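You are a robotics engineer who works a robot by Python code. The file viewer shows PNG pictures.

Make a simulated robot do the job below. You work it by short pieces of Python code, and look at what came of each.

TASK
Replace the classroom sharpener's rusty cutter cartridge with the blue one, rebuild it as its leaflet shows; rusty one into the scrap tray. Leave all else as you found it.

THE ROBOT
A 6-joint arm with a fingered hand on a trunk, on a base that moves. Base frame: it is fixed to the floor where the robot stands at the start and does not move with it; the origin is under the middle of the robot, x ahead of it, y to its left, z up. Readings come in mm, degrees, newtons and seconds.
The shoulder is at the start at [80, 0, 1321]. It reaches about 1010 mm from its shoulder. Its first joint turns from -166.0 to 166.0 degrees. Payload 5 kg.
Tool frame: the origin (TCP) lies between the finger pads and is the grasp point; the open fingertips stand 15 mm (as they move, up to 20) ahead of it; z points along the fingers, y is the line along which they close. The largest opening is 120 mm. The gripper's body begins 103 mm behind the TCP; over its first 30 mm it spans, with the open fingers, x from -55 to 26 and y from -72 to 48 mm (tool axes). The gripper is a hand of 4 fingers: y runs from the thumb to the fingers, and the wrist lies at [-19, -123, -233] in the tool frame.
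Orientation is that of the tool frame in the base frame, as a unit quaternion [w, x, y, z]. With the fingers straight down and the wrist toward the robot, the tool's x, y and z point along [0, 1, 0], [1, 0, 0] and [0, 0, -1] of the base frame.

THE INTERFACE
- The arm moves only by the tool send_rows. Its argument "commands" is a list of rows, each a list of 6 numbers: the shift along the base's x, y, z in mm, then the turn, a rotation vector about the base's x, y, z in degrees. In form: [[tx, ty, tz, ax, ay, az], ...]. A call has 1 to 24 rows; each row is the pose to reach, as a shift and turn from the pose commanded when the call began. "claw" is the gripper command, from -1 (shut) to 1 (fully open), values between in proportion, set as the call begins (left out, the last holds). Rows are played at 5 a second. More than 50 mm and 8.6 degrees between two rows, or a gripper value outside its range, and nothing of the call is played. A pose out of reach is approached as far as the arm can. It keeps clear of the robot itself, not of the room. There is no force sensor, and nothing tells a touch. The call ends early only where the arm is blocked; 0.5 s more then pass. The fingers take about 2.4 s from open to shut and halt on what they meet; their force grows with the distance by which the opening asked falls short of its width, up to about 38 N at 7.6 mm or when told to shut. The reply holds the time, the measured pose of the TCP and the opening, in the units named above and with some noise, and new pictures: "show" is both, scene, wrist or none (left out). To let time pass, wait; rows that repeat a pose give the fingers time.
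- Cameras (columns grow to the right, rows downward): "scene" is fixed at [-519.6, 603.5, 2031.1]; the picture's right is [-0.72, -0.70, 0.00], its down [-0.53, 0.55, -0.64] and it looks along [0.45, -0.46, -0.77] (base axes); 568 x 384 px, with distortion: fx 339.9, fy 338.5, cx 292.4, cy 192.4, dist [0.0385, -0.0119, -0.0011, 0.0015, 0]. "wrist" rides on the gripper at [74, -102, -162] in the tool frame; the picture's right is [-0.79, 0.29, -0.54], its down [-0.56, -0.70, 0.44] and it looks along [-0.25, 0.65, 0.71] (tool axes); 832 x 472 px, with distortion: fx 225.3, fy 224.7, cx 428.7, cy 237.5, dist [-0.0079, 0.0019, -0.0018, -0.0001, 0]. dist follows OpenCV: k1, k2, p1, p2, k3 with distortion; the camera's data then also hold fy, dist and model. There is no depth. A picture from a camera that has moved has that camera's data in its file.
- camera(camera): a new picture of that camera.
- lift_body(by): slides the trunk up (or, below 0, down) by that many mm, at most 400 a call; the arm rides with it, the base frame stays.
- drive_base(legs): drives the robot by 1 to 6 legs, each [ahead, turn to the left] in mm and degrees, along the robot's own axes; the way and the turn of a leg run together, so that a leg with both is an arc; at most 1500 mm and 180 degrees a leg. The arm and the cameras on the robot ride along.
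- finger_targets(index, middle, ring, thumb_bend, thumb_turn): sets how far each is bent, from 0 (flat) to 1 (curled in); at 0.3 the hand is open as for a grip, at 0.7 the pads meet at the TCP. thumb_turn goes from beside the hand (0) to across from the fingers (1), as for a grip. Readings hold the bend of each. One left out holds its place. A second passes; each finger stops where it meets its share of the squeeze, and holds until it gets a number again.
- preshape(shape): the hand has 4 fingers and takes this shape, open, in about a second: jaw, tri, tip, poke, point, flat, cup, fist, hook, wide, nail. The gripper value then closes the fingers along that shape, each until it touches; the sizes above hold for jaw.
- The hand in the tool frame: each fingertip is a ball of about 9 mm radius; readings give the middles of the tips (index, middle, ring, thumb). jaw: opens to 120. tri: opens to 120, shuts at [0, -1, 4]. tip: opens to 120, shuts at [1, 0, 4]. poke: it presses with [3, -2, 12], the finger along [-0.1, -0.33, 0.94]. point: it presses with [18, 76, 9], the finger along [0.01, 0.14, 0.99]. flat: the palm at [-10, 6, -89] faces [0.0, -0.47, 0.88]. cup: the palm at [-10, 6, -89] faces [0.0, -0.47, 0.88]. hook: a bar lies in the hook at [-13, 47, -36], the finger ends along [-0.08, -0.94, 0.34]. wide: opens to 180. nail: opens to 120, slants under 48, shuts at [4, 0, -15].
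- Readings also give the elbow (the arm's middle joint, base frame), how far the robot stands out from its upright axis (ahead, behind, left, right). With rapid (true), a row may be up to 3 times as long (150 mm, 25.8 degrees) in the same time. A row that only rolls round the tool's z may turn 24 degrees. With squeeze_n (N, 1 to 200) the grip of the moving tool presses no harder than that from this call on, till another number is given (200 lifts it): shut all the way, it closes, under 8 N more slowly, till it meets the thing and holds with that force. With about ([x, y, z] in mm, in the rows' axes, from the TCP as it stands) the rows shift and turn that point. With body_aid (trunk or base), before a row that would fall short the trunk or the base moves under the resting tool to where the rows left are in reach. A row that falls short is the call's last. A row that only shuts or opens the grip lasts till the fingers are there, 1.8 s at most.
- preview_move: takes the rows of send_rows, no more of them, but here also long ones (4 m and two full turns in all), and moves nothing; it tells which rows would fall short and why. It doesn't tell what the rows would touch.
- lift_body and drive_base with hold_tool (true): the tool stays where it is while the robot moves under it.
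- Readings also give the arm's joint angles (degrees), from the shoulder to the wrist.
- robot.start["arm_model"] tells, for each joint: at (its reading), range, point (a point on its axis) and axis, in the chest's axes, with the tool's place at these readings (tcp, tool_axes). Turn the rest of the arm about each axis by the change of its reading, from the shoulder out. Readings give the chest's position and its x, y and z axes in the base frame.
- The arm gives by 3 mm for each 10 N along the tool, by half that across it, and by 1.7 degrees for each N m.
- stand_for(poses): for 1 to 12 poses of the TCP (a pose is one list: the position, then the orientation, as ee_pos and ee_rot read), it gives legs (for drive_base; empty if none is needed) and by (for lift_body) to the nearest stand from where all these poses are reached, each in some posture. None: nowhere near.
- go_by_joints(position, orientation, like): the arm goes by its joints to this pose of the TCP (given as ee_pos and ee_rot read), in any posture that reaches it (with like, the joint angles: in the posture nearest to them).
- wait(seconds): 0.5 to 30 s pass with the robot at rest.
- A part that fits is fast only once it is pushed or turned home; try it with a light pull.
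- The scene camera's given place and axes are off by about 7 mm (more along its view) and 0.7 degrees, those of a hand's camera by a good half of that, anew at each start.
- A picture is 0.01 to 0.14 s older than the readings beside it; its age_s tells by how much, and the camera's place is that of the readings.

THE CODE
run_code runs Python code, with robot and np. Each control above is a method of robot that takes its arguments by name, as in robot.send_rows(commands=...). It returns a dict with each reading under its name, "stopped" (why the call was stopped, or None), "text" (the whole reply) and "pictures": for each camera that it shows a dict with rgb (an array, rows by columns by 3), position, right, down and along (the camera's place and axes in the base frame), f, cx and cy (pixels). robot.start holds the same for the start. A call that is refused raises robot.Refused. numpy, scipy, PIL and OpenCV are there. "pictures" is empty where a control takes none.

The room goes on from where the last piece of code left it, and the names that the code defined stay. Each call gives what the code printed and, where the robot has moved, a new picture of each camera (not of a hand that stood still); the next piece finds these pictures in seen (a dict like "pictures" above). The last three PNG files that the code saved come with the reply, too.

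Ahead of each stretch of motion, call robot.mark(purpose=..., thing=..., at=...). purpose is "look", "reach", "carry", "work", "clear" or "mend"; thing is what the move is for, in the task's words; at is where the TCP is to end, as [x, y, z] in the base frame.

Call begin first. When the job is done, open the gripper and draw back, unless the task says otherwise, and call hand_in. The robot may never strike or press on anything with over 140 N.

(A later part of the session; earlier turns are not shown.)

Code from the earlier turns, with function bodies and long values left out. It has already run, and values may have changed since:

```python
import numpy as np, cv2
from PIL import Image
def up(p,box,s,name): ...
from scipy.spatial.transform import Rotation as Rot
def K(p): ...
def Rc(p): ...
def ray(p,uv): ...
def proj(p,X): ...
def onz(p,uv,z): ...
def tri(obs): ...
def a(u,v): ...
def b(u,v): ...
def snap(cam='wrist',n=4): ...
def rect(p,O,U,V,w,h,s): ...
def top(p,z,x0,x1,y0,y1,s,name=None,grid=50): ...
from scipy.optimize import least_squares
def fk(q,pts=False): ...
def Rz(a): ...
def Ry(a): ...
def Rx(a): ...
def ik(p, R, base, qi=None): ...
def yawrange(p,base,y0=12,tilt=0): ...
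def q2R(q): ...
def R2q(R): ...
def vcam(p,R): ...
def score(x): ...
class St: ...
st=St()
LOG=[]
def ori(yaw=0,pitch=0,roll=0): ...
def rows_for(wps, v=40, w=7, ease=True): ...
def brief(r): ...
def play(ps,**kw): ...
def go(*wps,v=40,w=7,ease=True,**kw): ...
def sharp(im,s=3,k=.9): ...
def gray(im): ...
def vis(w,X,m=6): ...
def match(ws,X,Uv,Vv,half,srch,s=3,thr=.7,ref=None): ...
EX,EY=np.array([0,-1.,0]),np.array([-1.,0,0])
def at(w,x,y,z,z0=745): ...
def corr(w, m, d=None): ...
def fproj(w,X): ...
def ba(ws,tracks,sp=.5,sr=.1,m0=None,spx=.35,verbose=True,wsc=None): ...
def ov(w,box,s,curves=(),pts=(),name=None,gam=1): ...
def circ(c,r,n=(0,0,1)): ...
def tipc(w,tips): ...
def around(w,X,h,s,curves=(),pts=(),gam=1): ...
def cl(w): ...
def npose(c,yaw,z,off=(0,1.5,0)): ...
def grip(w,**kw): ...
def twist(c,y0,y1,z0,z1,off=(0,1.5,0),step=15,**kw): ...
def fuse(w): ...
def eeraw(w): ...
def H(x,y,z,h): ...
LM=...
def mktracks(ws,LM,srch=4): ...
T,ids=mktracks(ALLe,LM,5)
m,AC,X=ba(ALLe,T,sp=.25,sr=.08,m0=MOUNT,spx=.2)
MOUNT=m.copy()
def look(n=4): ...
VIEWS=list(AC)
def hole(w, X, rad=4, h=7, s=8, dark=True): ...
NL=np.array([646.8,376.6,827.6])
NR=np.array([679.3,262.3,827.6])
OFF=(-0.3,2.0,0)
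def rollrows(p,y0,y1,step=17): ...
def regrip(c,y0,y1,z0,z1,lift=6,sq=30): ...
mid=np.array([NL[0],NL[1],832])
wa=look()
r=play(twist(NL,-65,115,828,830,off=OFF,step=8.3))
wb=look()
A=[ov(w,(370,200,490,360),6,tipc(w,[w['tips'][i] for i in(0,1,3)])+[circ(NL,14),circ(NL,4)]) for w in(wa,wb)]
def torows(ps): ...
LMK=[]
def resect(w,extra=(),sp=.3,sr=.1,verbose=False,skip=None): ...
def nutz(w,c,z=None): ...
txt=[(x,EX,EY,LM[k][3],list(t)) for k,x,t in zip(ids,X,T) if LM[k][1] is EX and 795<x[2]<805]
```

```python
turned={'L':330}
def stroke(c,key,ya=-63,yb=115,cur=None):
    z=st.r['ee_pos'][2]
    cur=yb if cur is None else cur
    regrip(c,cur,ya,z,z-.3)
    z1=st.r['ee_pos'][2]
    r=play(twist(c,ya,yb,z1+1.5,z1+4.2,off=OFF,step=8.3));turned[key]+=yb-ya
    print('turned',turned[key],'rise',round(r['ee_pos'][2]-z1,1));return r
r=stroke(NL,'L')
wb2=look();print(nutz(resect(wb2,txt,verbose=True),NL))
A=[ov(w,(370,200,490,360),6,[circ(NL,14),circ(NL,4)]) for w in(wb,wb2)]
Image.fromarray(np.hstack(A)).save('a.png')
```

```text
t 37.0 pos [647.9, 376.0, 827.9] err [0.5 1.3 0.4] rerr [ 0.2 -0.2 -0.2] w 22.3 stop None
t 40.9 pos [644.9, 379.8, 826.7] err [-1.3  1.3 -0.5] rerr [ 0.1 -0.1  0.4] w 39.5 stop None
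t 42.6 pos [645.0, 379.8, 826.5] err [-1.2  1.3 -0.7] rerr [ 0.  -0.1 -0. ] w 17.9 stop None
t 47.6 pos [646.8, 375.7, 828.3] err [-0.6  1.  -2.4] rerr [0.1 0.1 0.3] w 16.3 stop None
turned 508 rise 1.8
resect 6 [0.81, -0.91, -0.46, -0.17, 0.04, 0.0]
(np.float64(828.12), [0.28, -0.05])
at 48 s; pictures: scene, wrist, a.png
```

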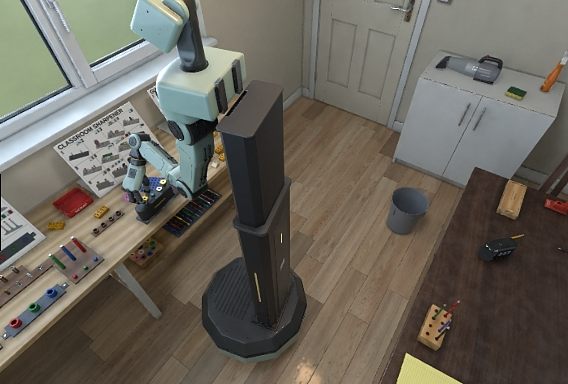

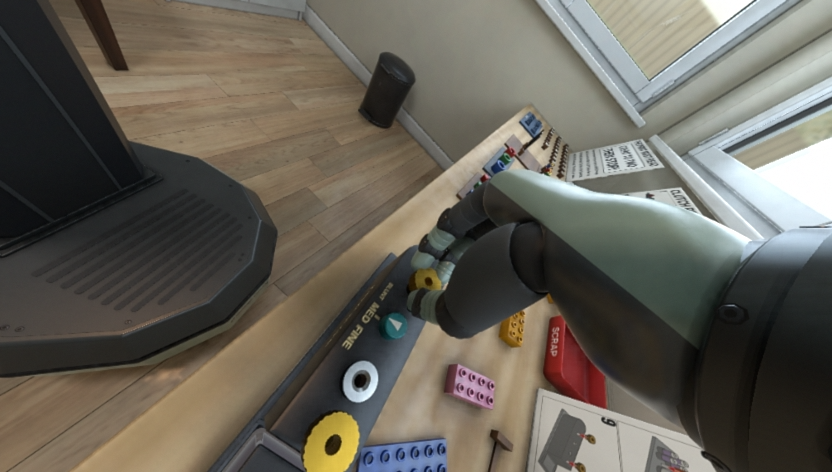

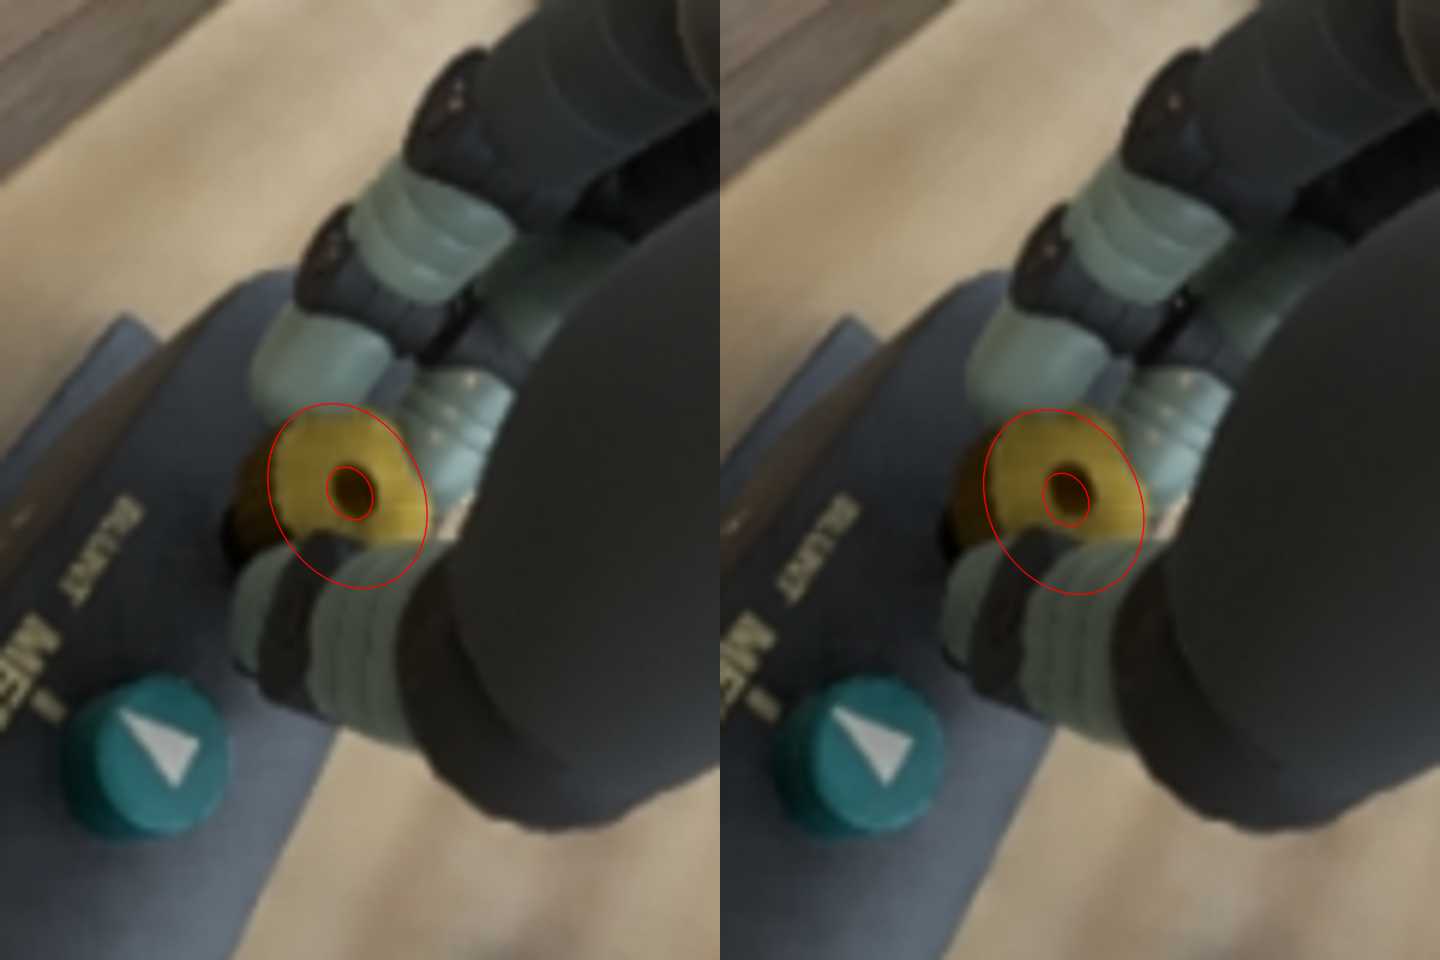

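```python
for i in range(2):
    r=stroke(NL,'L')
    wb2=look();print(nutz(resect(wb2,txt,verbose=True),NL,829.5))
    if r['stopped'] or r['ee_pos'][2]-st.p[2]>-1.3: break
ov(wb2,(340,200,490,400),5,[circ(NL,14),circ(NL,4)],name='a.png');
```

```text
t 48.3 pos [646.7, 375.5, 828.3] err [-0.7  0.8  0. ] rerr [ 0.  -0.2  0.1] w 20.4 stop None
t 52.1 pos [646.3, 378.2, 827.8] err [ 0.1 -0.3 -0.2] rerr [-0.1 -0.  -0.1] w 37.8 stop None
t 53.6 pos [646.7, 378.7, 827.3] err [ 0.5  0.2 -0.7] rerr [-0.1 -0.  -0.1] w 20.5 stop None
t 58.6 pos [648.0, 375.1, 829.1] err [ 0.6  0.4 -2.4] rerr [-0.1  0.1  0.1] w 17.0 stop None
turned 686 rise 1.8
resect 6 [-0.37, -0.92, -0.57, -0.1, 0.1, 0.04]
(np.float64(828.9), [0.5, -0.08])
t 59.3 pos [648.4, 375.2, 827.8] err [ 1.   0.5 -1.3] rerr [-0.2 -0.   0.1] w 22.9 stop None
t 63.0 pos [645.0, 378.7, 827.8] err [-1.2  0.2 -1. ] rerr [ 0.1 -0.1  0.3] w 39.4 stop None
t 64.7 pos [644.9, 379.2, 827.6] err [-1.3  0.7 -1.2] rerr [ 0.  -0.1  0.4] w 18.5 stop None
t 69.7 pos [646.4, 375.3, 829.5] err [-1.   0.6 -2.3] rerr [ 0.  -0.1  0.2] w 17.5 stop None
turned 864 rise 1.9
resect 6 [0.87, -0.74, -0.44, -0.12, 0.09, -0.11]
(np.float64(828.96), [0.59, -0.1])
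at 70 s; pictures: scene, wrist, a.png
```

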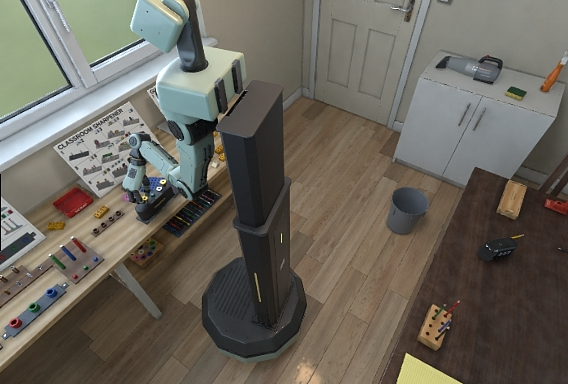

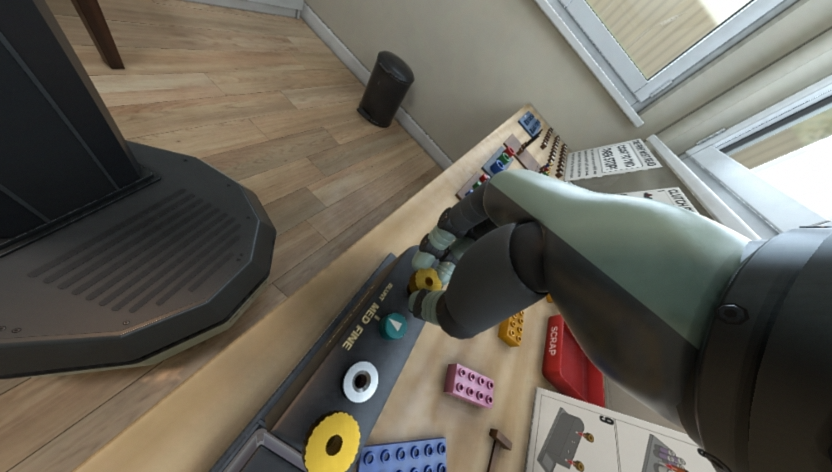

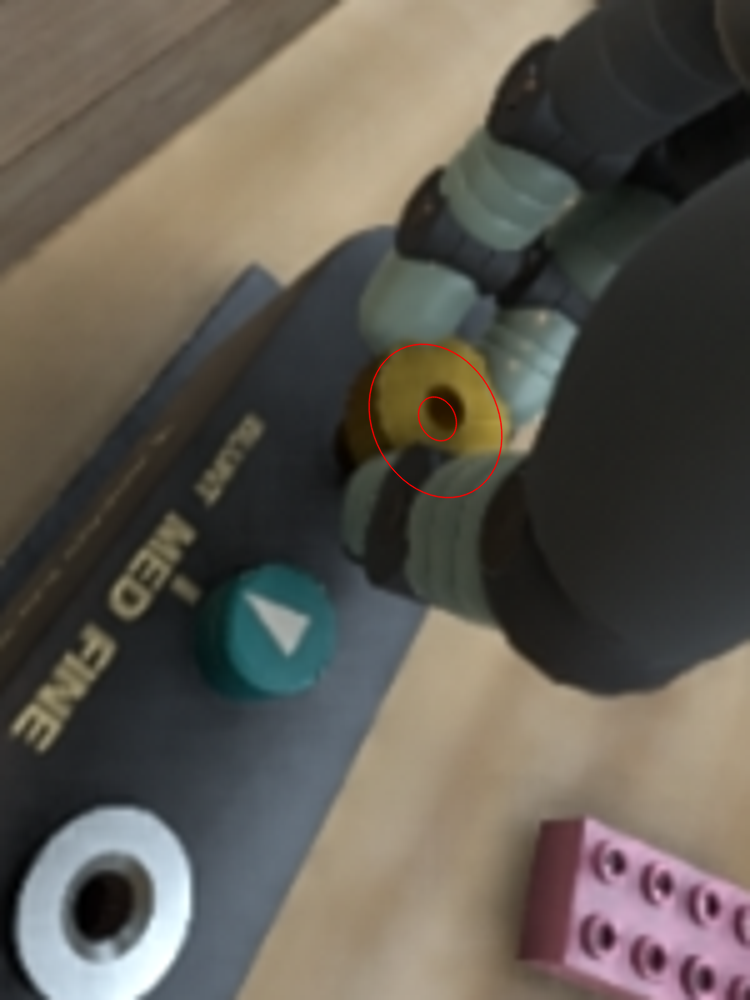

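```python
r=play([(st.p+[0,0,2.5],st.R)])
wb3=look();print(nutz(resect(wb3,txt,verbose=True),NL,829.5))
def relz(w):
    # nut top height against the cover's own features only
    P=[];Q=[]
    for x,u,v,h,vs in txt+[(np.array([658.2,337,815.]),EX,EY,7,[8])]:
        t=match([VIEWS[8],w],x,u,v,h,4,thr=.7,ref=0)
        if 1 in t:P.append(x);Q.append(t[1])
    P=np.array(P);Q=np.array(Q)
    d=least_squares(lambda d:np.r_[(fproj(dict(w,position=w['position']+d),P)-Q).ravel()/.15,d/1],np.zeros(3)).x
    return nutz(dict(w,position=w['position']+d),NL,829)
for w in VIEWS[8:]:
    if abs(w['R'][0,1]+.42)<.05: print(w['ee'],relz(w))
```

```text
t 70.3 pos [646.4, 375.3, 830.0] err [-1.   0.6 -4.3] rerr [0.  0.  0.1] w 17.3 stop None
resect 6 [0.88, -0.81, -0.43, -0.11, 0.05, -0.05]
(np.float64(828.46), [1.4, -0.25])
[647.3 374.3 824.9] (np.float64(826.33), [0.79, -0.14])
[647.3 374.4 825.4] (np.float64(826.67), [0.6, -0.1])
[647.2 375.1 827.5] (np.float64(827.21), [0.54, -0.1])
[646.8 375.7 828.3] (np.float64(827.92), [0.49, -0.08])
[648.  375.1 829.1] (np.float64(828.55), [0.53, -0.09])
[646.4 375.3 829.5] (np.float64(828.9), [0.67, -0.12])
[646.4 375.3 830. ] (np.float64(828.36), [1.54, -0.28])
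at 70 s; pictures: scene, wrist
```

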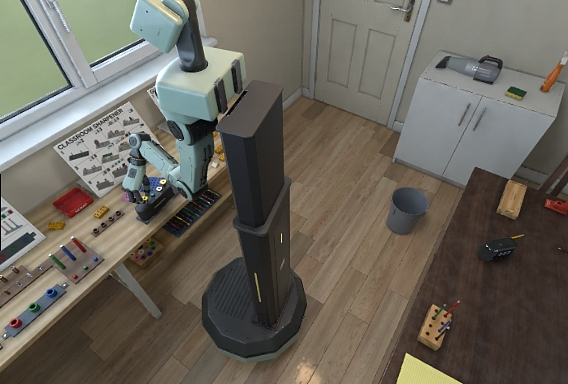

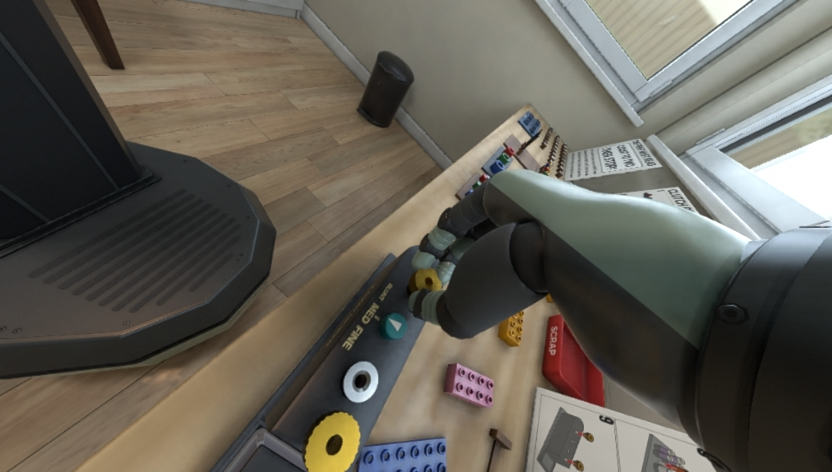

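```python
for i in range(2):
    r=stroke(NL,'L')
    wb2=look();print(relz(wb2))
    if r['stopped'] or r['ee_pos'][2]-st.p[2]>-1.3: break
ov(wb2,(340,200,490,400),5,[circ(NL,14),circ(NL,4)],name='a.png');
```

```text
t 71.7 pos [645.9, 374.8, 829.7] err [-1.5  0.1 -0.3] rerr [-0.1 -0.1  0.1] w 37.8 stop None
t 75.7 pos [644.9, 378.4, 831.3] err [-1.3 -0.1  1.6] rerr [ 0.2 -0.1  0.3] w 37.4 stop None
t 77.0 pos [645.5, 380.0, 829.2] err [-0.7  1.5 -0.5] rerr [0.1 0.  0.3] w 19.8 stop None
t 82.1 pos [648.3, 374.8, 832.1] err [ 0.9  0.1 -1.3] rerr [ 0.1 -0.1  0.3] w 16.4 stop None
turned 1042 rise 2.9
(np.float64(830.1), [0.39, -0.06])
t 82.8 pos [646.5, 374.5, 832.0] err [-0.9 -0.2 -0.1] rerr [ 0.3 -0.2  0.2] w 20.3 stop None
t 86.4 pos [644.9, 378.2, 830.6] err [-1.3 -0.3 -1.2] rerr [ 0.2 -0.2  0.1] w 40.2 stop None
t 88.3 pos [645.0, 378.2, 830.4] err [-1.2 -0.3 -1.4] rerr [ 0.1 -0.1  0.1] w 19.4 stop None
t 93.4 pos [647.1, 376.1, 832.9] err [-0.3  1.4 -1.7] rerr [ 0.1 -0.1 -0. ] w 18.6 stop None
turned 1220 rise 2.5
(np.float64(830.56), [0.49, -0.09])
at 93 s; pictures: scene, wrist, a.png
```

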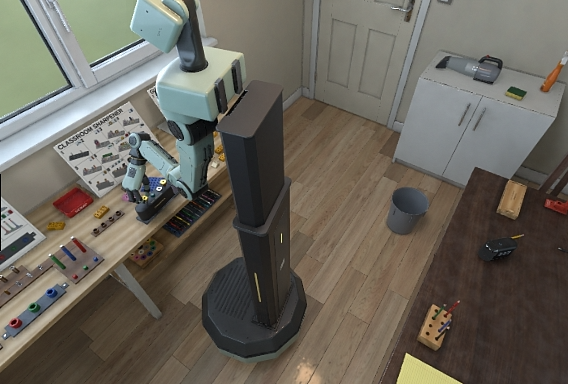

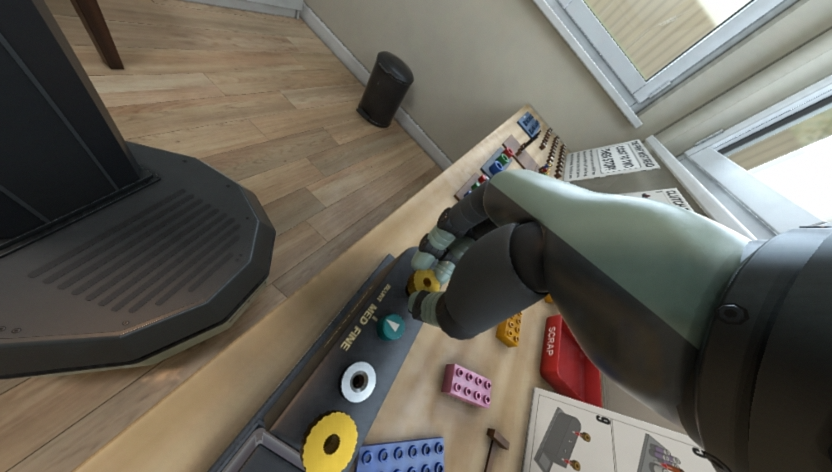

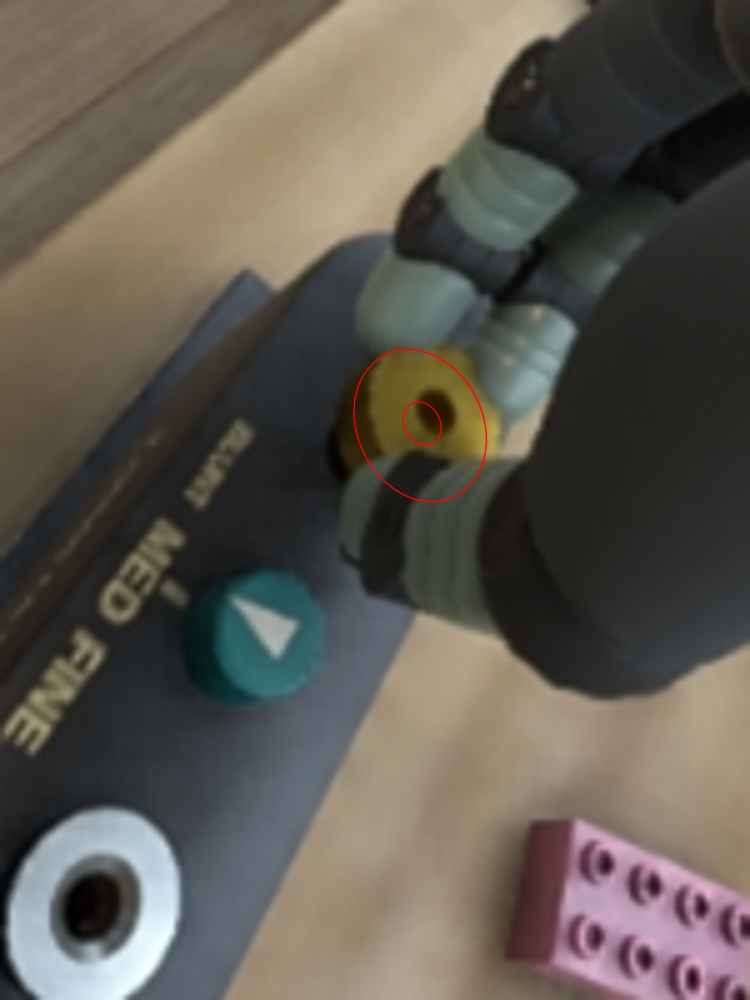

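```python
r=st.r;print(r['chest position'],r['trunk travel left (down, up)'],r['joint angles'])
def sweep(c,z,cz,lo=-200,hi=230):
    base=(169.7,203.7,25.6,cz);q,e=ik([c[0],c[1],z],ori(10),base);out={10:q}
    for sg,end in((-1,lo),(1,hi)):
        qq=q
        for y in range(10+sg*5,end,sg*5):
            q2,e=ik([c[0],c[1],z],ori(y),base,qq)
            if e>.5 or abs(q2[5])>113 or np.abs(q2-qq).max()>14 or abs(q2[6])>168:break
            qq=q2;out[y]=q2
    ks=sorted(out);return ks[0],ks[-1],out[ks[0]].round(),out[ks[-1]].round(),round(max(np.abs(out[a_]-out[b_]).max() for a_,b_ in zip(ks,ks[1:])),1)
for cz in(1421,1470,1500,1530,1555):
    print(cz,sweep(NL,838,cz));print('    ',sweep(NR,838,cz))
```

```text
[169.2, 205.0, 1421.3] [-700.0, 140.0] [21.6, 13.9, 0.0, 87.9, 37.4, -111.9, -99.8]
1421 (-70, 115, array([ -10.,    7.,    0.,   98.,  -38., -111.,   93.]), array([  21.,   14.,    0.,   89.,   37., -112.,  -99.]), np.float64(7.2))
     (-90, 100, array([   6.,    9.,    0.,   95.,  -38., -113.,   97.]), array([  37.,   16.,    0.,   86.,   37., -112., -100.]), np.float64(7.1))
1470 (-85, 130, array([  -9.,   11.,    0.,   85.,  -34., -112.,  111.]), array([  19.,   18.,    0.,   75.,   33., -112., -116.]), np.float64(8.0))
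     (-105, 120, array([   7.,   13.,    0.,   81.,  -33., -113.,  115.]), array([  34.,   21.,    0.,   70.,   31., -113., -121.]), np.float64(7.9))
1500 (-100, 150, array([  -7.,   15.,    0.,   73.,  -29., -113.,  127.]), array([  15.,   23.,    0.,   62.,   25., -113., -136.]), np.float64(8.5))
     (-115, 140, array([   9.,   17.,    0.,   71.,  -29., -112.,  127.]), array([  30.,   26.,    0.,   57.,   22., -113., -141.]), np.float64(8.4))
1530 (-130, 185, array([  -2.,   24.,    0.,   54.,  -14., -113.,  156.]), array([   8.,   29.,    0.,   46.,    8., -112., -167.]), np.float64(9.0))
     (-155, 170, array([  16.,   28.,    0.,   48.,  -10., -112.,  164.]), array([  23.,   32.,    0.,   42.,    8., -110., -168.]), np.float64(8.9))
1555 (-140, 185, array([   0.,   29.,    0.,   43.,   -9., -107.,  166.]), array([   8.,   32.,    0.,   36.,    8., -105., -168.]), np.float64(9.6))
     (-155, 165, array([  16.,   31.,    0.,   38.,   -9., -105.,  165.]), array([  24.,   35.,    0.,   31.,   10., -102., -165.]), np.float64(9.5))
at 93 s; pictures: none, as the robot has not moved
```

```python
play([npose(NL,115,832.5,OFF)],claw=cl(38))
mid=np.array([NL[0],NL[1],844.]);play([(mid,ori(115))])
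r=robot.lift_body(by=108,hold_tool=True);st.r=r;brief(r);print(r['chest position'],r['joint angles'])
print(robot.preview_move(commands=[[0,0,0,0,0,0]])['text'])
print([(st.p+st.R@np.array(t)).round(1).tolist() for t in r['fingertips']])
ps=rollrows(mid,115,-118)+[npose(NL,-118,835,OFF),npose(NL,-118,829.5,OFF)]
print(robot.preview_move(commands=torows(ps))['text'])
```

```text
t 94.1 pos [647.2, 376.1, 832.7] err [-0.2  1.4  0.2] rerr [ 0.1 -0.1 -0.3] w 23.1 stop None
t 94.9 pos [645.3, 377.7, 843.6] err [-1.5  1.1 -0.4] rerr [ 0.1 -0.1 -0.3] w 38.6 stop None
t 97.0 pos [645.7, 377.3, 843.2] err [-1.1  0.7 -0.8] rerr [ 0.1 -0.1 -0.3] w 37.8 stop None
[170.2, 202.9, 1525.0] [21.3, 14.5, 0.0, 71.1, 34.8, -98.5, -109.2]
every row is in reach
fingertips at the last pose, as now bent (base frame): [[624.0, 398.0, 839.0], [645.0, 408.0, 839.0], [679.0, 384.0, 910.0], [658.0, 351.0, 840.0]]
[[625.5, 397.7, 838.8], [646.1, 406.8, 838.3], [680.1, 383.0, 909.8], [658.6, 350.0, 839.8]]
every row is in reach
fingertips at the last pose, as now bent (base frame): [[644.0, 349.0, 825.0], [623.0, 360.0, 825.0], [622.0, 402.0, 896.0], [661.0, 405.0, 826.0]]
at 97 s; pictures: scene, wrist
```

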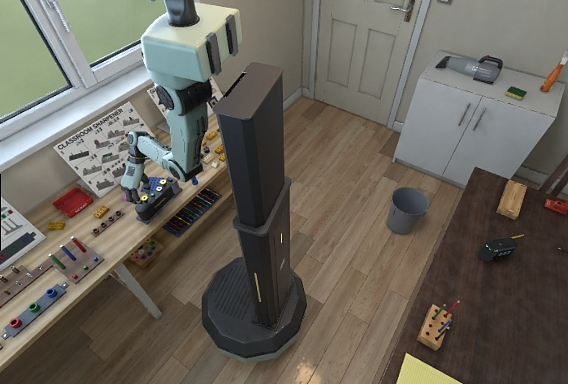

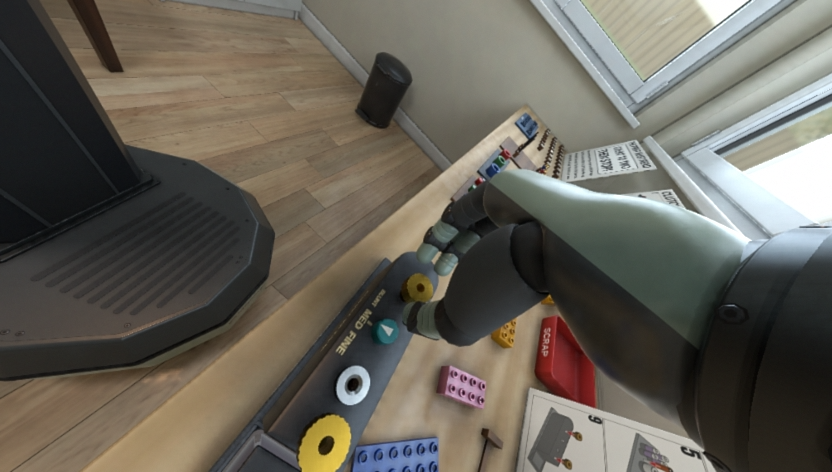

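```python
play(ps);grip(0,squeeze_n=30)
def spin(c,y0,y1,z,step=13):
    # turn about the nut's axis with the grip shut
    p0,R0_=npose(c,y0,z,OFF)
    if np.linalg.norm(p0-st.p)>.3: play([(p0,R0_)])
    n=int(np.ceil(abs(y1-y0)/step))+1;n=min(n,24);wts=np.ones(n);wts[0]=wts[-1]=.5;ss=np.cumsum(wts)/wts.sum()
    ab=st.R@np.array(OFF)
    r=robot.send_rows(commands=[[0,0,0,0,0,float((y1-y0)*s)] for s in ss],about=[float(x) for x in ab])
    st.p=st.p+ab-Rz(y1-y0)@ab;st.R=Rz(y1-y0)@st.R;st.r=r;LOG.append(r);brief(r)
    if r['stopped']:print(r['text'])
    return r
print(robot.preview_move(commands=torows(twist(NL,-118,172,833,833,off=OFF,step=13)))['text'])
```

```text
t 101.4 pos [646.9, 379.7, 830.0] err [-1.1  1.5  0.5] rerr [-0.3 -0.1 -0. ] w 37.4 stop None
t 102.9 pos [647.1, 379.2, 828.4] err [-0.9  1.  -1.1] rerr [-0.2  0.1  0.1] w 17.3 stop None
would fall short: row 22, 23, 24 (row 22: joint 6 at its end (1 is at the shoulder); short by 2.0 mm and 57.0 degrees; another posture of the arm reaches the last pose; with body_aid the robot looks for a place from which the rows are in reach)
fingertips at the last pose, as now bent (base frame): [[627.0, 368.0, 828.0], [630.0, 390.0, 829.0], [660.0, 408.0, 905.0], [665.0, 373.0, 830.0]]
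at 103 s; pictures: scene, wrist
```

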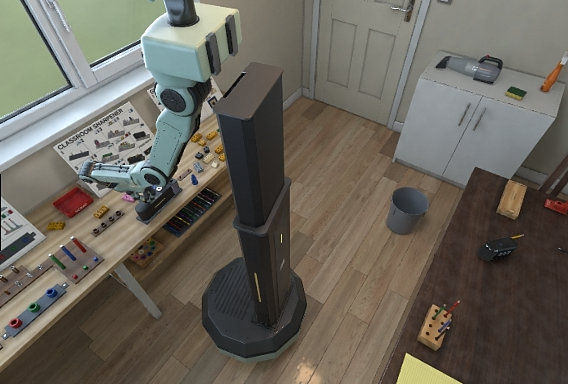

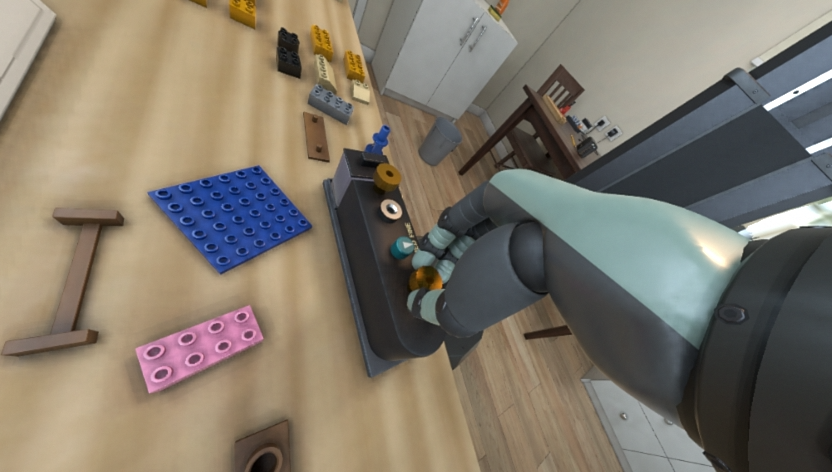

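```python
ps=twist(NL,-118,172,832.5,833,off=OFF,step=13)
if robot.preview_move(commands=torows(ps))['text'].startswith('every row'):
    try:
        r=spin(NL,-118,172,832.7);turned['L']+=290
    except robot.Refused as e:
        print('refused',e)
    print(st.r['joint angles'])
    wb2=look();print(nutz(resect(wb2,txt,verbose=True),NL,831.5))
    ov(wb2,(340,200,490,400),5,[circ(NL,14),circ(NL,4)],name='a.png');
```

```text
at 103 s; pictures: scene, wrist
```

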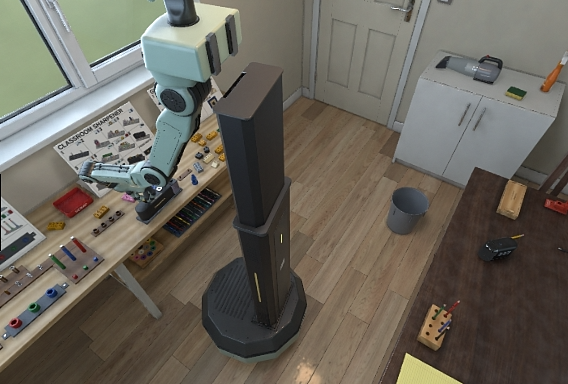

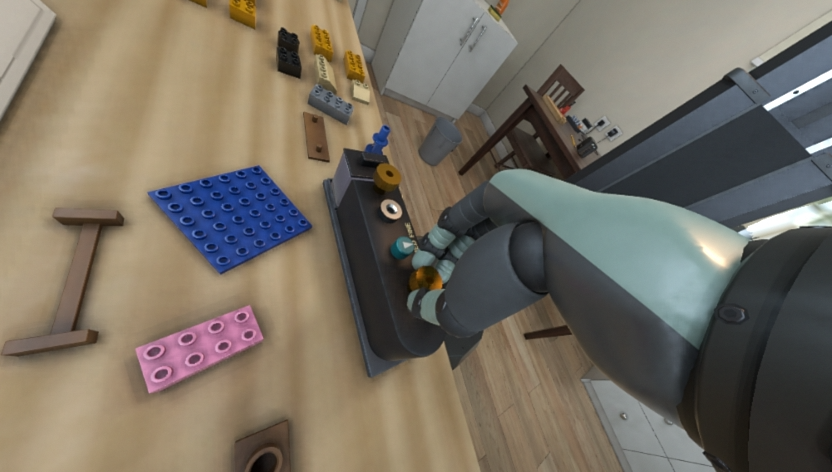

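```python
r=st.r;print(r['joint angles'],r['chest position'],r['elbow'],r['trunk travel left (down, up)'])
t_,R_=fk(np.array(r['joint angles']));print(np.array(r['chest axes']).T@t_+r['chest position'],r['ee_pos'])
def cmdpose():
    import re
    outs=[]
    for d in np.linspace(0,1,8,endpoint=False):
        tx=robot.preview_move(commands=[[d,d,d,0,0,0]])['text'];P=np.array(eval(tx.split('(base frame):')[1].strip()))-d
        outs.append((P-np.array(st.r['fingertips'])@st.R.T).mean(0))
    return np.mean(outs,0)
print(cmdpose(),st.p)
for yb in(140,150,160,170):
    print(yb,robot.preview_move(commands=torows(twist(NL,-118,yb,832.5,833,off=OFF,step=13)))['text'][:160])
```

```text
[-4.6, 22.3, 0.0, 56.8, -20.0, -110.7, 146.3] [170.3, 203.2, 1525.0] [405.3, 333.7, 1167.2] [-808.0, 32.0]
[648.3 379.  828.2] [647.1, 379.2, 828.4]
[646.7 379.2 829.5] [648.  378.2 829.5]
140 every row is in reach
fingertips at the last pose, as now bent (base frame): [[625.0, 379.0, 828.0], [640.0, 397.0, 829.0], [674.0, 396.0, 905.0], [660.0, 364.0
150 every row is in reach
fingertips at the last pose, as now bent (base frame): [[625.0, 375.0, 828.0], [636.0, 395.0, 829.0], [671.0, 401.0, 905.0], [662.0, 366.0
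160 would fall short: row 22, 23 (row 22: joint 6 at its end (1 is at the shoulder); short by 1.0 mm and 57.0 degrees; another posture of the arm reaches the last p
170 would fall short: row 23, 24 (row 23: joint 6 at its end (1 is at the shoulder); short by 1.0 mm and 46.0 degrees; another posture of the arm reaches the last p
at 103 s; pictures: scene, wrist
```

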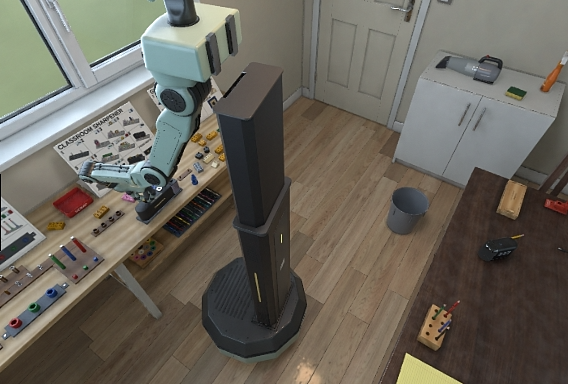

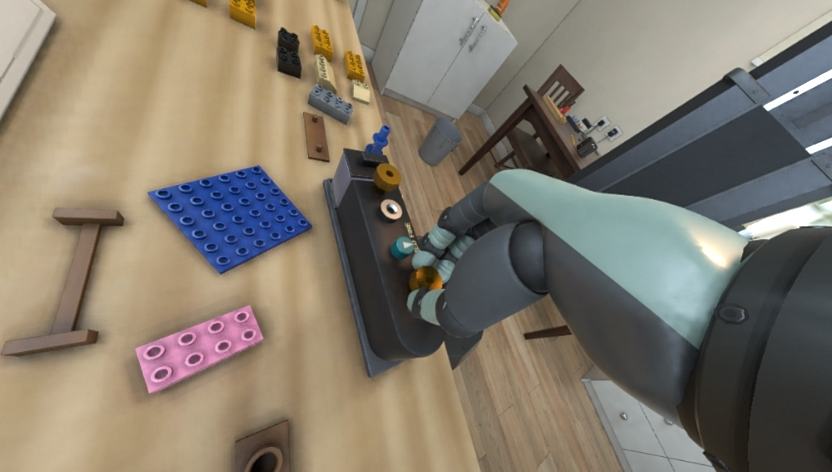

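```python
st.p=cmdpose()
try:
    r=spin(NL,-118,148,832.7);turned['L']+=266
except robot.Refused as e:
    print('refused',e)
print(st.r['joint angles'])
wb2=look();print(nutz(resect(wb2,txt,verbose=True),NL,831.5))
ov(wb2,(340,200,490,400),5,[circ(NL,14),circ(NL,4)],name='a.png');
```

```text
t 103.6 pos [647.3, 378.9, 828.8] err [-0.7  0.7 -3.9] rerr [-0.1  0.1  0.1] w 16.8 stop None
t 108.7 pos [648.5, 375.6, 832.4] err [ 0.2  0.3 -0.3] rerr [ 0.2 -0.   0.3] w 16.9 stop None
[16.0, 24.7, 0.0, 53.6, 24.6, -106.3, -137.8]
resect 7 [0.37, -0.7, 0.12, 0.2, -0.16, -0.01]
(np.float64(834.24), [-0.16, -0.07])
at 109 s; pictures: scene, wrist, a.png
```

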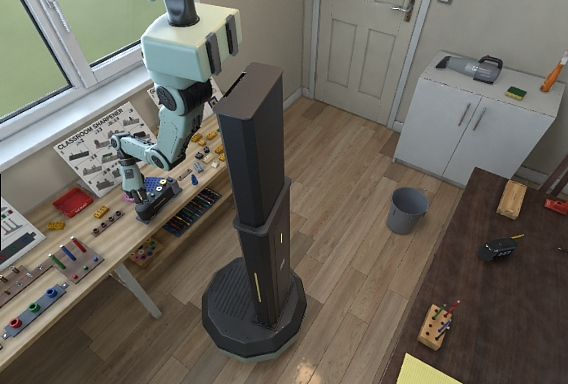

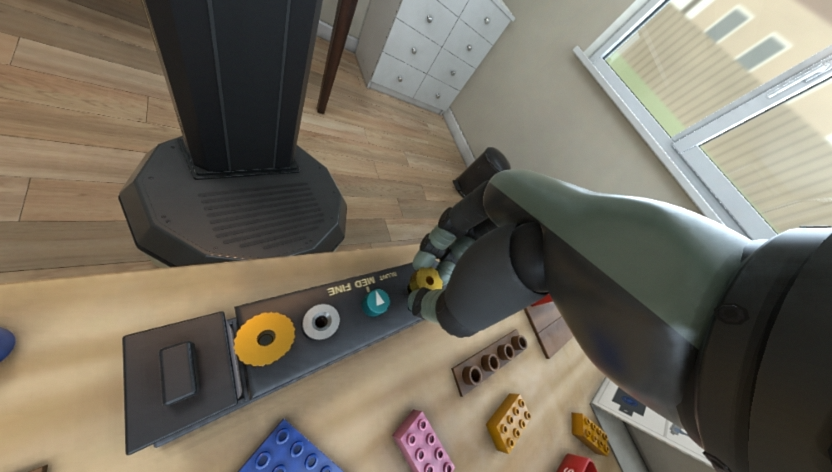

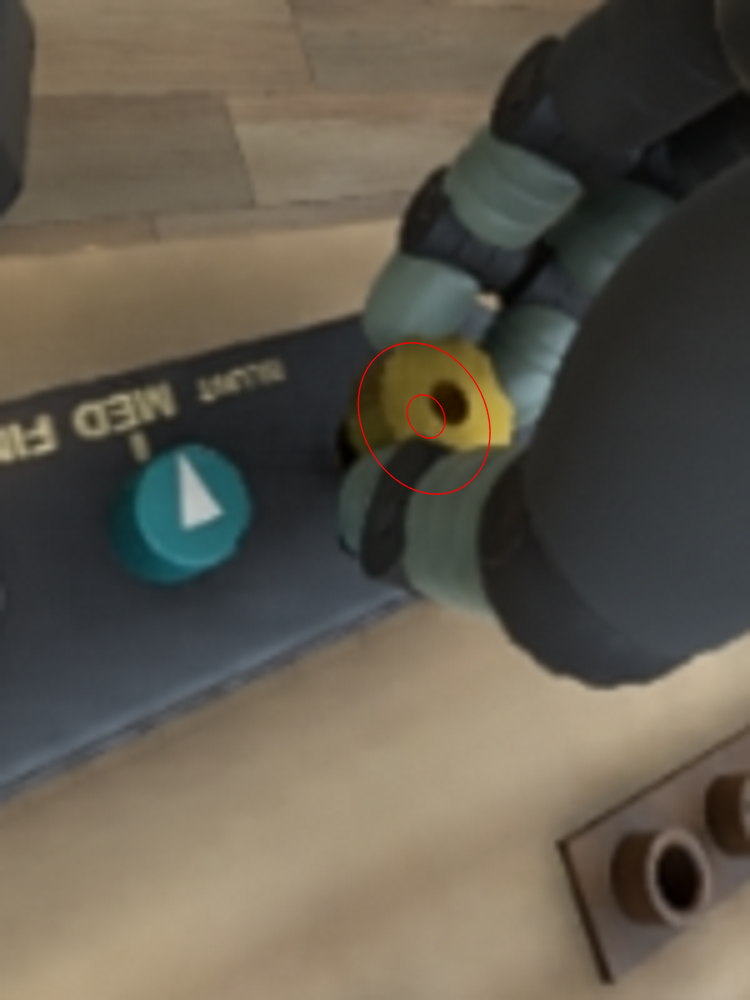

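```python
robot.mark(purpose='carry',thing='left thumb nut',at=[650,510,748])
r=go(st.p+[0,0,22],v=8)
wc=resect(look(),txt,verbose=True)
ov(wc,(330,200,490,400),6,[circ([NL[0],NL[1],800.7],4)],name='a.png',gam=.7)
def sweepz(wa_,wb_,x0,x1,y0,y1,zs):
    out=[]
    for z in zs:
        A=[gray(top(w,z,x0,x1,y0,y1,1,grid=0)) for w in(wa_,wb_)]
        A=[cv2.GaussianBlur(g,(0,0),1.2)-cv2.GaussianBlur(g,(0,0),7) for g in A];A=[g[10:-10,10:-10] for g in A]
        out.append(np.corrcoef(A[0].ravel(),A[1].ravel())[0,1])
    k=int(np.argmax(out));return zs[k],round(out[k],2)
zs=np.arange(712,730,.5)
print(sweepz(VIEWS[4],VIEWS[7],590,690,480,570,zs),sweepz(VIEWS[4],VIEWS[3],590,690,490,580,zs),sweepz(VIEWS[5],VIEWS[7],590,690,480,600,zs),sweepz(VIEWS[0],VIEWS[2],790,900,130,210,zs),sweepz(VIEWS[4],VIEWS[7],810,880,450,510,zs))
```

```text
t 109.8 pos [648.6, 374.7, 854.0] err [ 0.3 -0.6 -0.7] rerr [0.1 0.1 0.2] w 16.9 stop None
resect 7 [0.42, -0.61, 0.24, 0.2, -0.2, -0.09]
(np.float64(719.5), np.float64(0.26)) (np.float64(712.0), np.float64(0.19)) (np.float64(722.0), np.float64(0.9)) (np.float64(721.5), np.float64(0.96)) (np.float64(721.5), np.float64(0.91))
at 110 s; pictures: scene, wrist, a.png
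```

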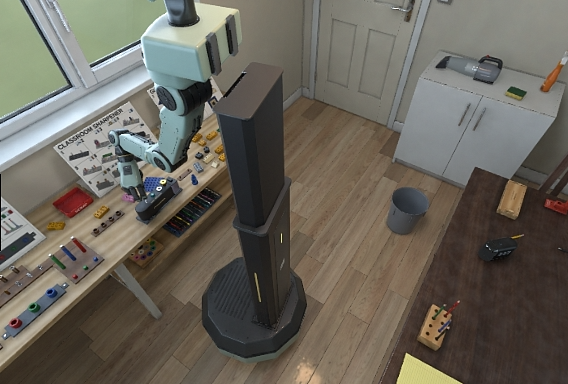

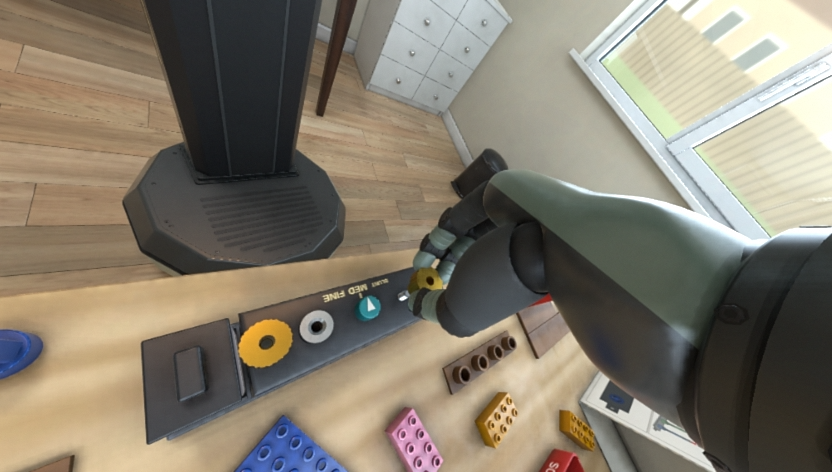

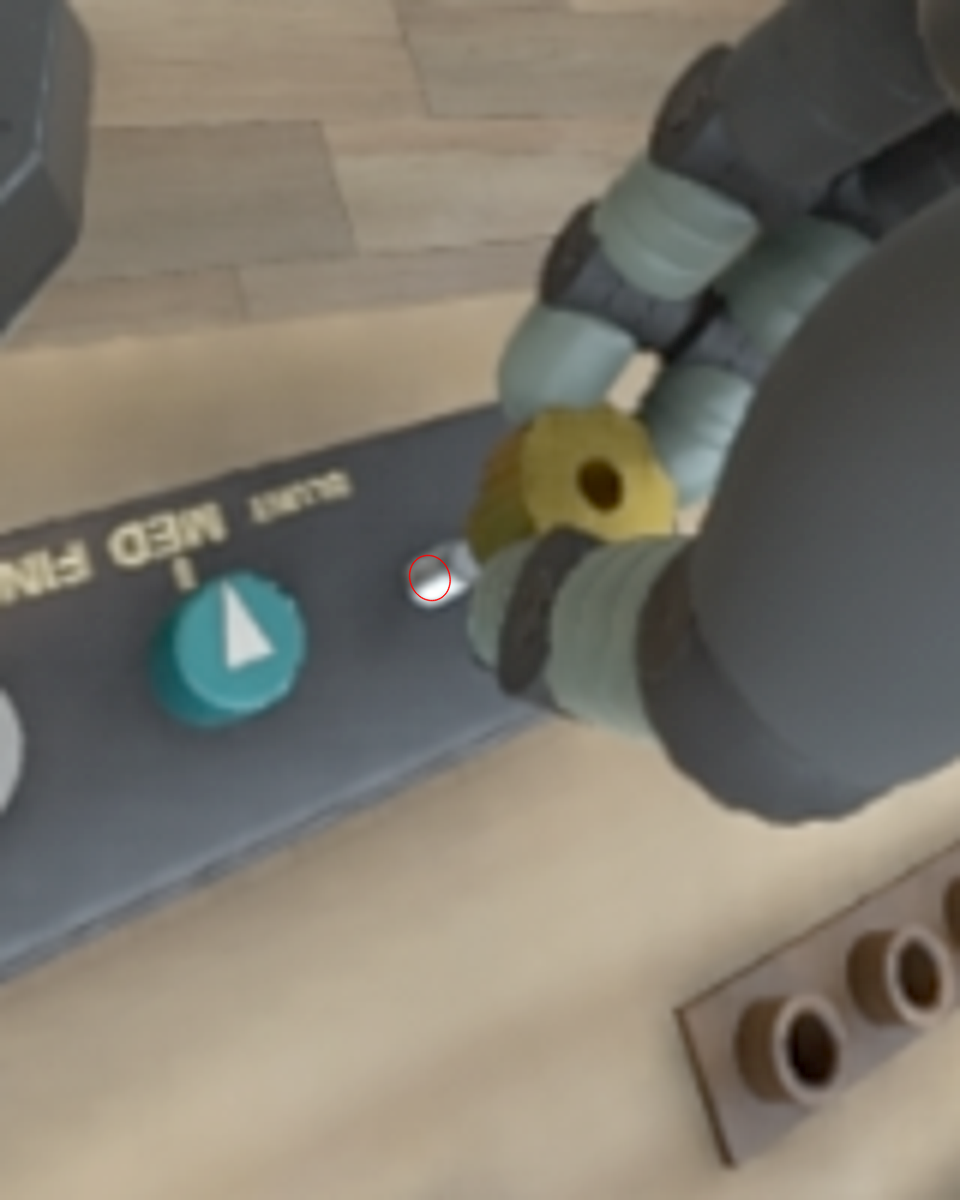

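```python
ZT=721.7
def ok(ps):
    t=robot.preview_move(commands=torows(ps[:24]) if len(ps)<=24 else torows([ps[i] for i in np.unique(np.linspace(0,len(ps)-1,24).round().astype(int))]))['text']
    if not t.startswith('every row'): print(t);return False
    return True
def safe(ps,**kw):
    assert ok(ps),'not in reach'
    return play(ps,**kw)
PL=np.array([645,515.])
ps=rows_for([npose([640,470],70,850,OFF),npose(PL,15,775,OFF),npose(PL,15,750,OFF)],v=[35,30,10],w=8)
r=safe(ps)
r=go(npose(PL,15,745.2,OFF),v=2.5,ease=False)
wd=resect(look(),verbose=True)
ov(wd,(350,200,490,360),6,[circ([*PL,ZT],8),circ([*PL,ZT+26.5],14)],name='a.png',gam=.7);
```

```text
t 114.4 pos [643.2, 515.3, 750.1] err [0.2 0.5 0.1] rerr [-0.1  0.1  0.1] w 16.9 stop None
t 115.0 pos [643.6, 513.7, 745.8] err [ 0.6 -1.1  0.6] rerr [-0.1  0.1  0.1] w 16.9 stop None
resect 21 [-0.09, 0.17, 0.51, -0.11, -0.15, -0.0]
at 115 s; pictures: scene, wrist, a.png
```

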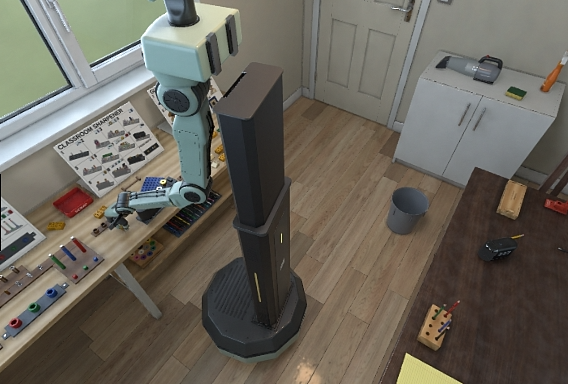

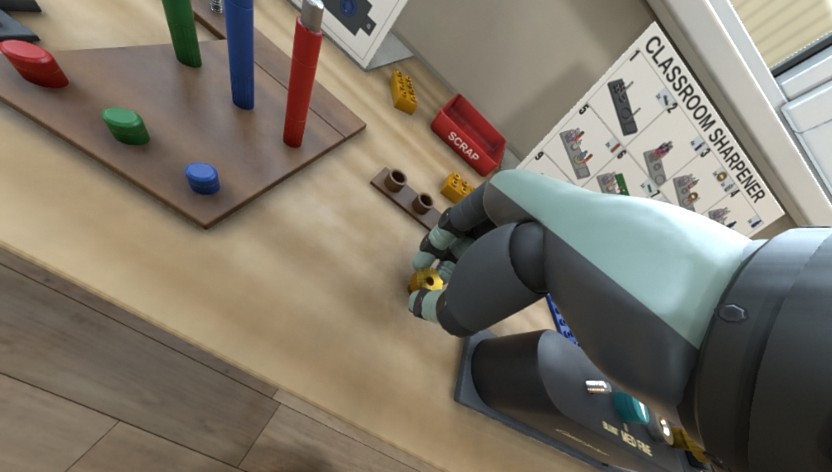

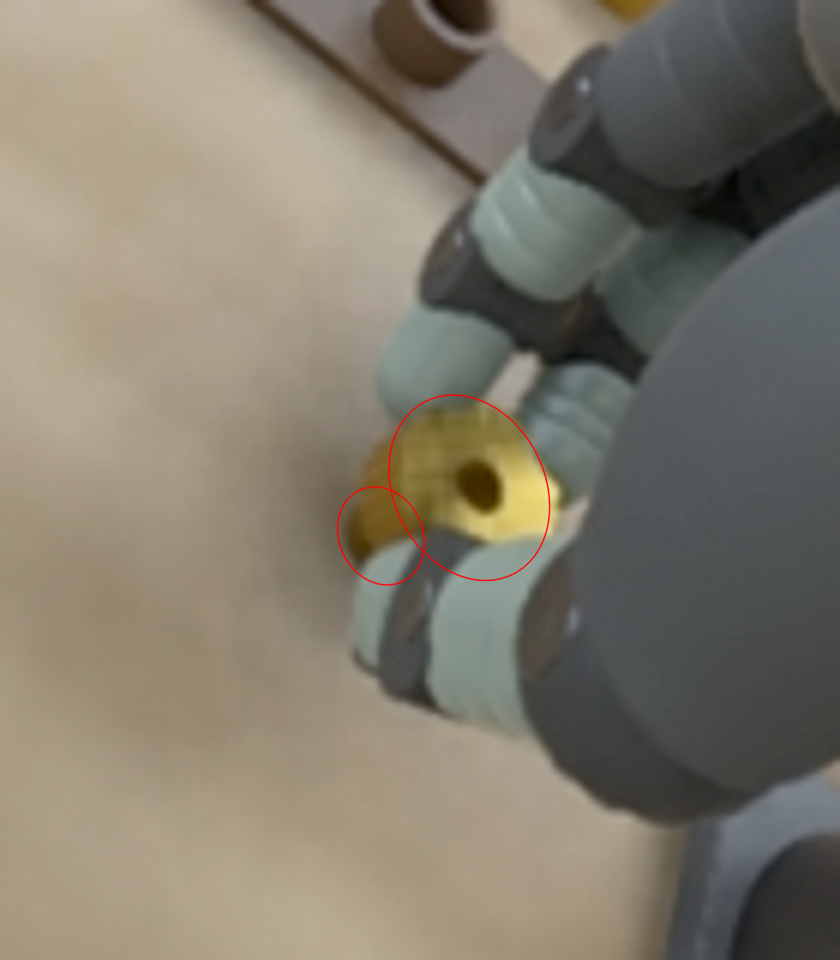

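```python
robot.mark(purpose='clear',thing='left thumb nut',at=[643,514,800])
r=play([(st.p-[0,0,.5],st.R),(st.p-[0,0,.5],st.R),(st.p-[0,0,.5],st.R)],claw=cl(40))
r=go(st.p+[0,0,55],v=20)
we=resect(look(),verbose=True)
NLp=hole(we,[*PL,ZT+26.5]);print(NLp)
ov(we,(340,220,480,380),6,[circ([*NLp[:2],ZT],8),circ(NLp,14)],name='a.png',gam=.7);
```

```text
t 116.7 pos [643.8, 515.4, 745.2] err [0.8 0.6 0.5] rerr [-0.1  0.1  0.1] w 41.4 stop None
t 117.9 pos [643.1, 514.9, 799.1] err [ 0.1  0.1 -0.6] rerr [-0.1  0.1  0.1] w 41.3 stop None
resect 10 [-0.16, -0.46, 0.43, -0.12, -0.22, -0.08]
[645.8 514.5 748.2]
at 118 s; pictures: scene, wrist, a.png
```

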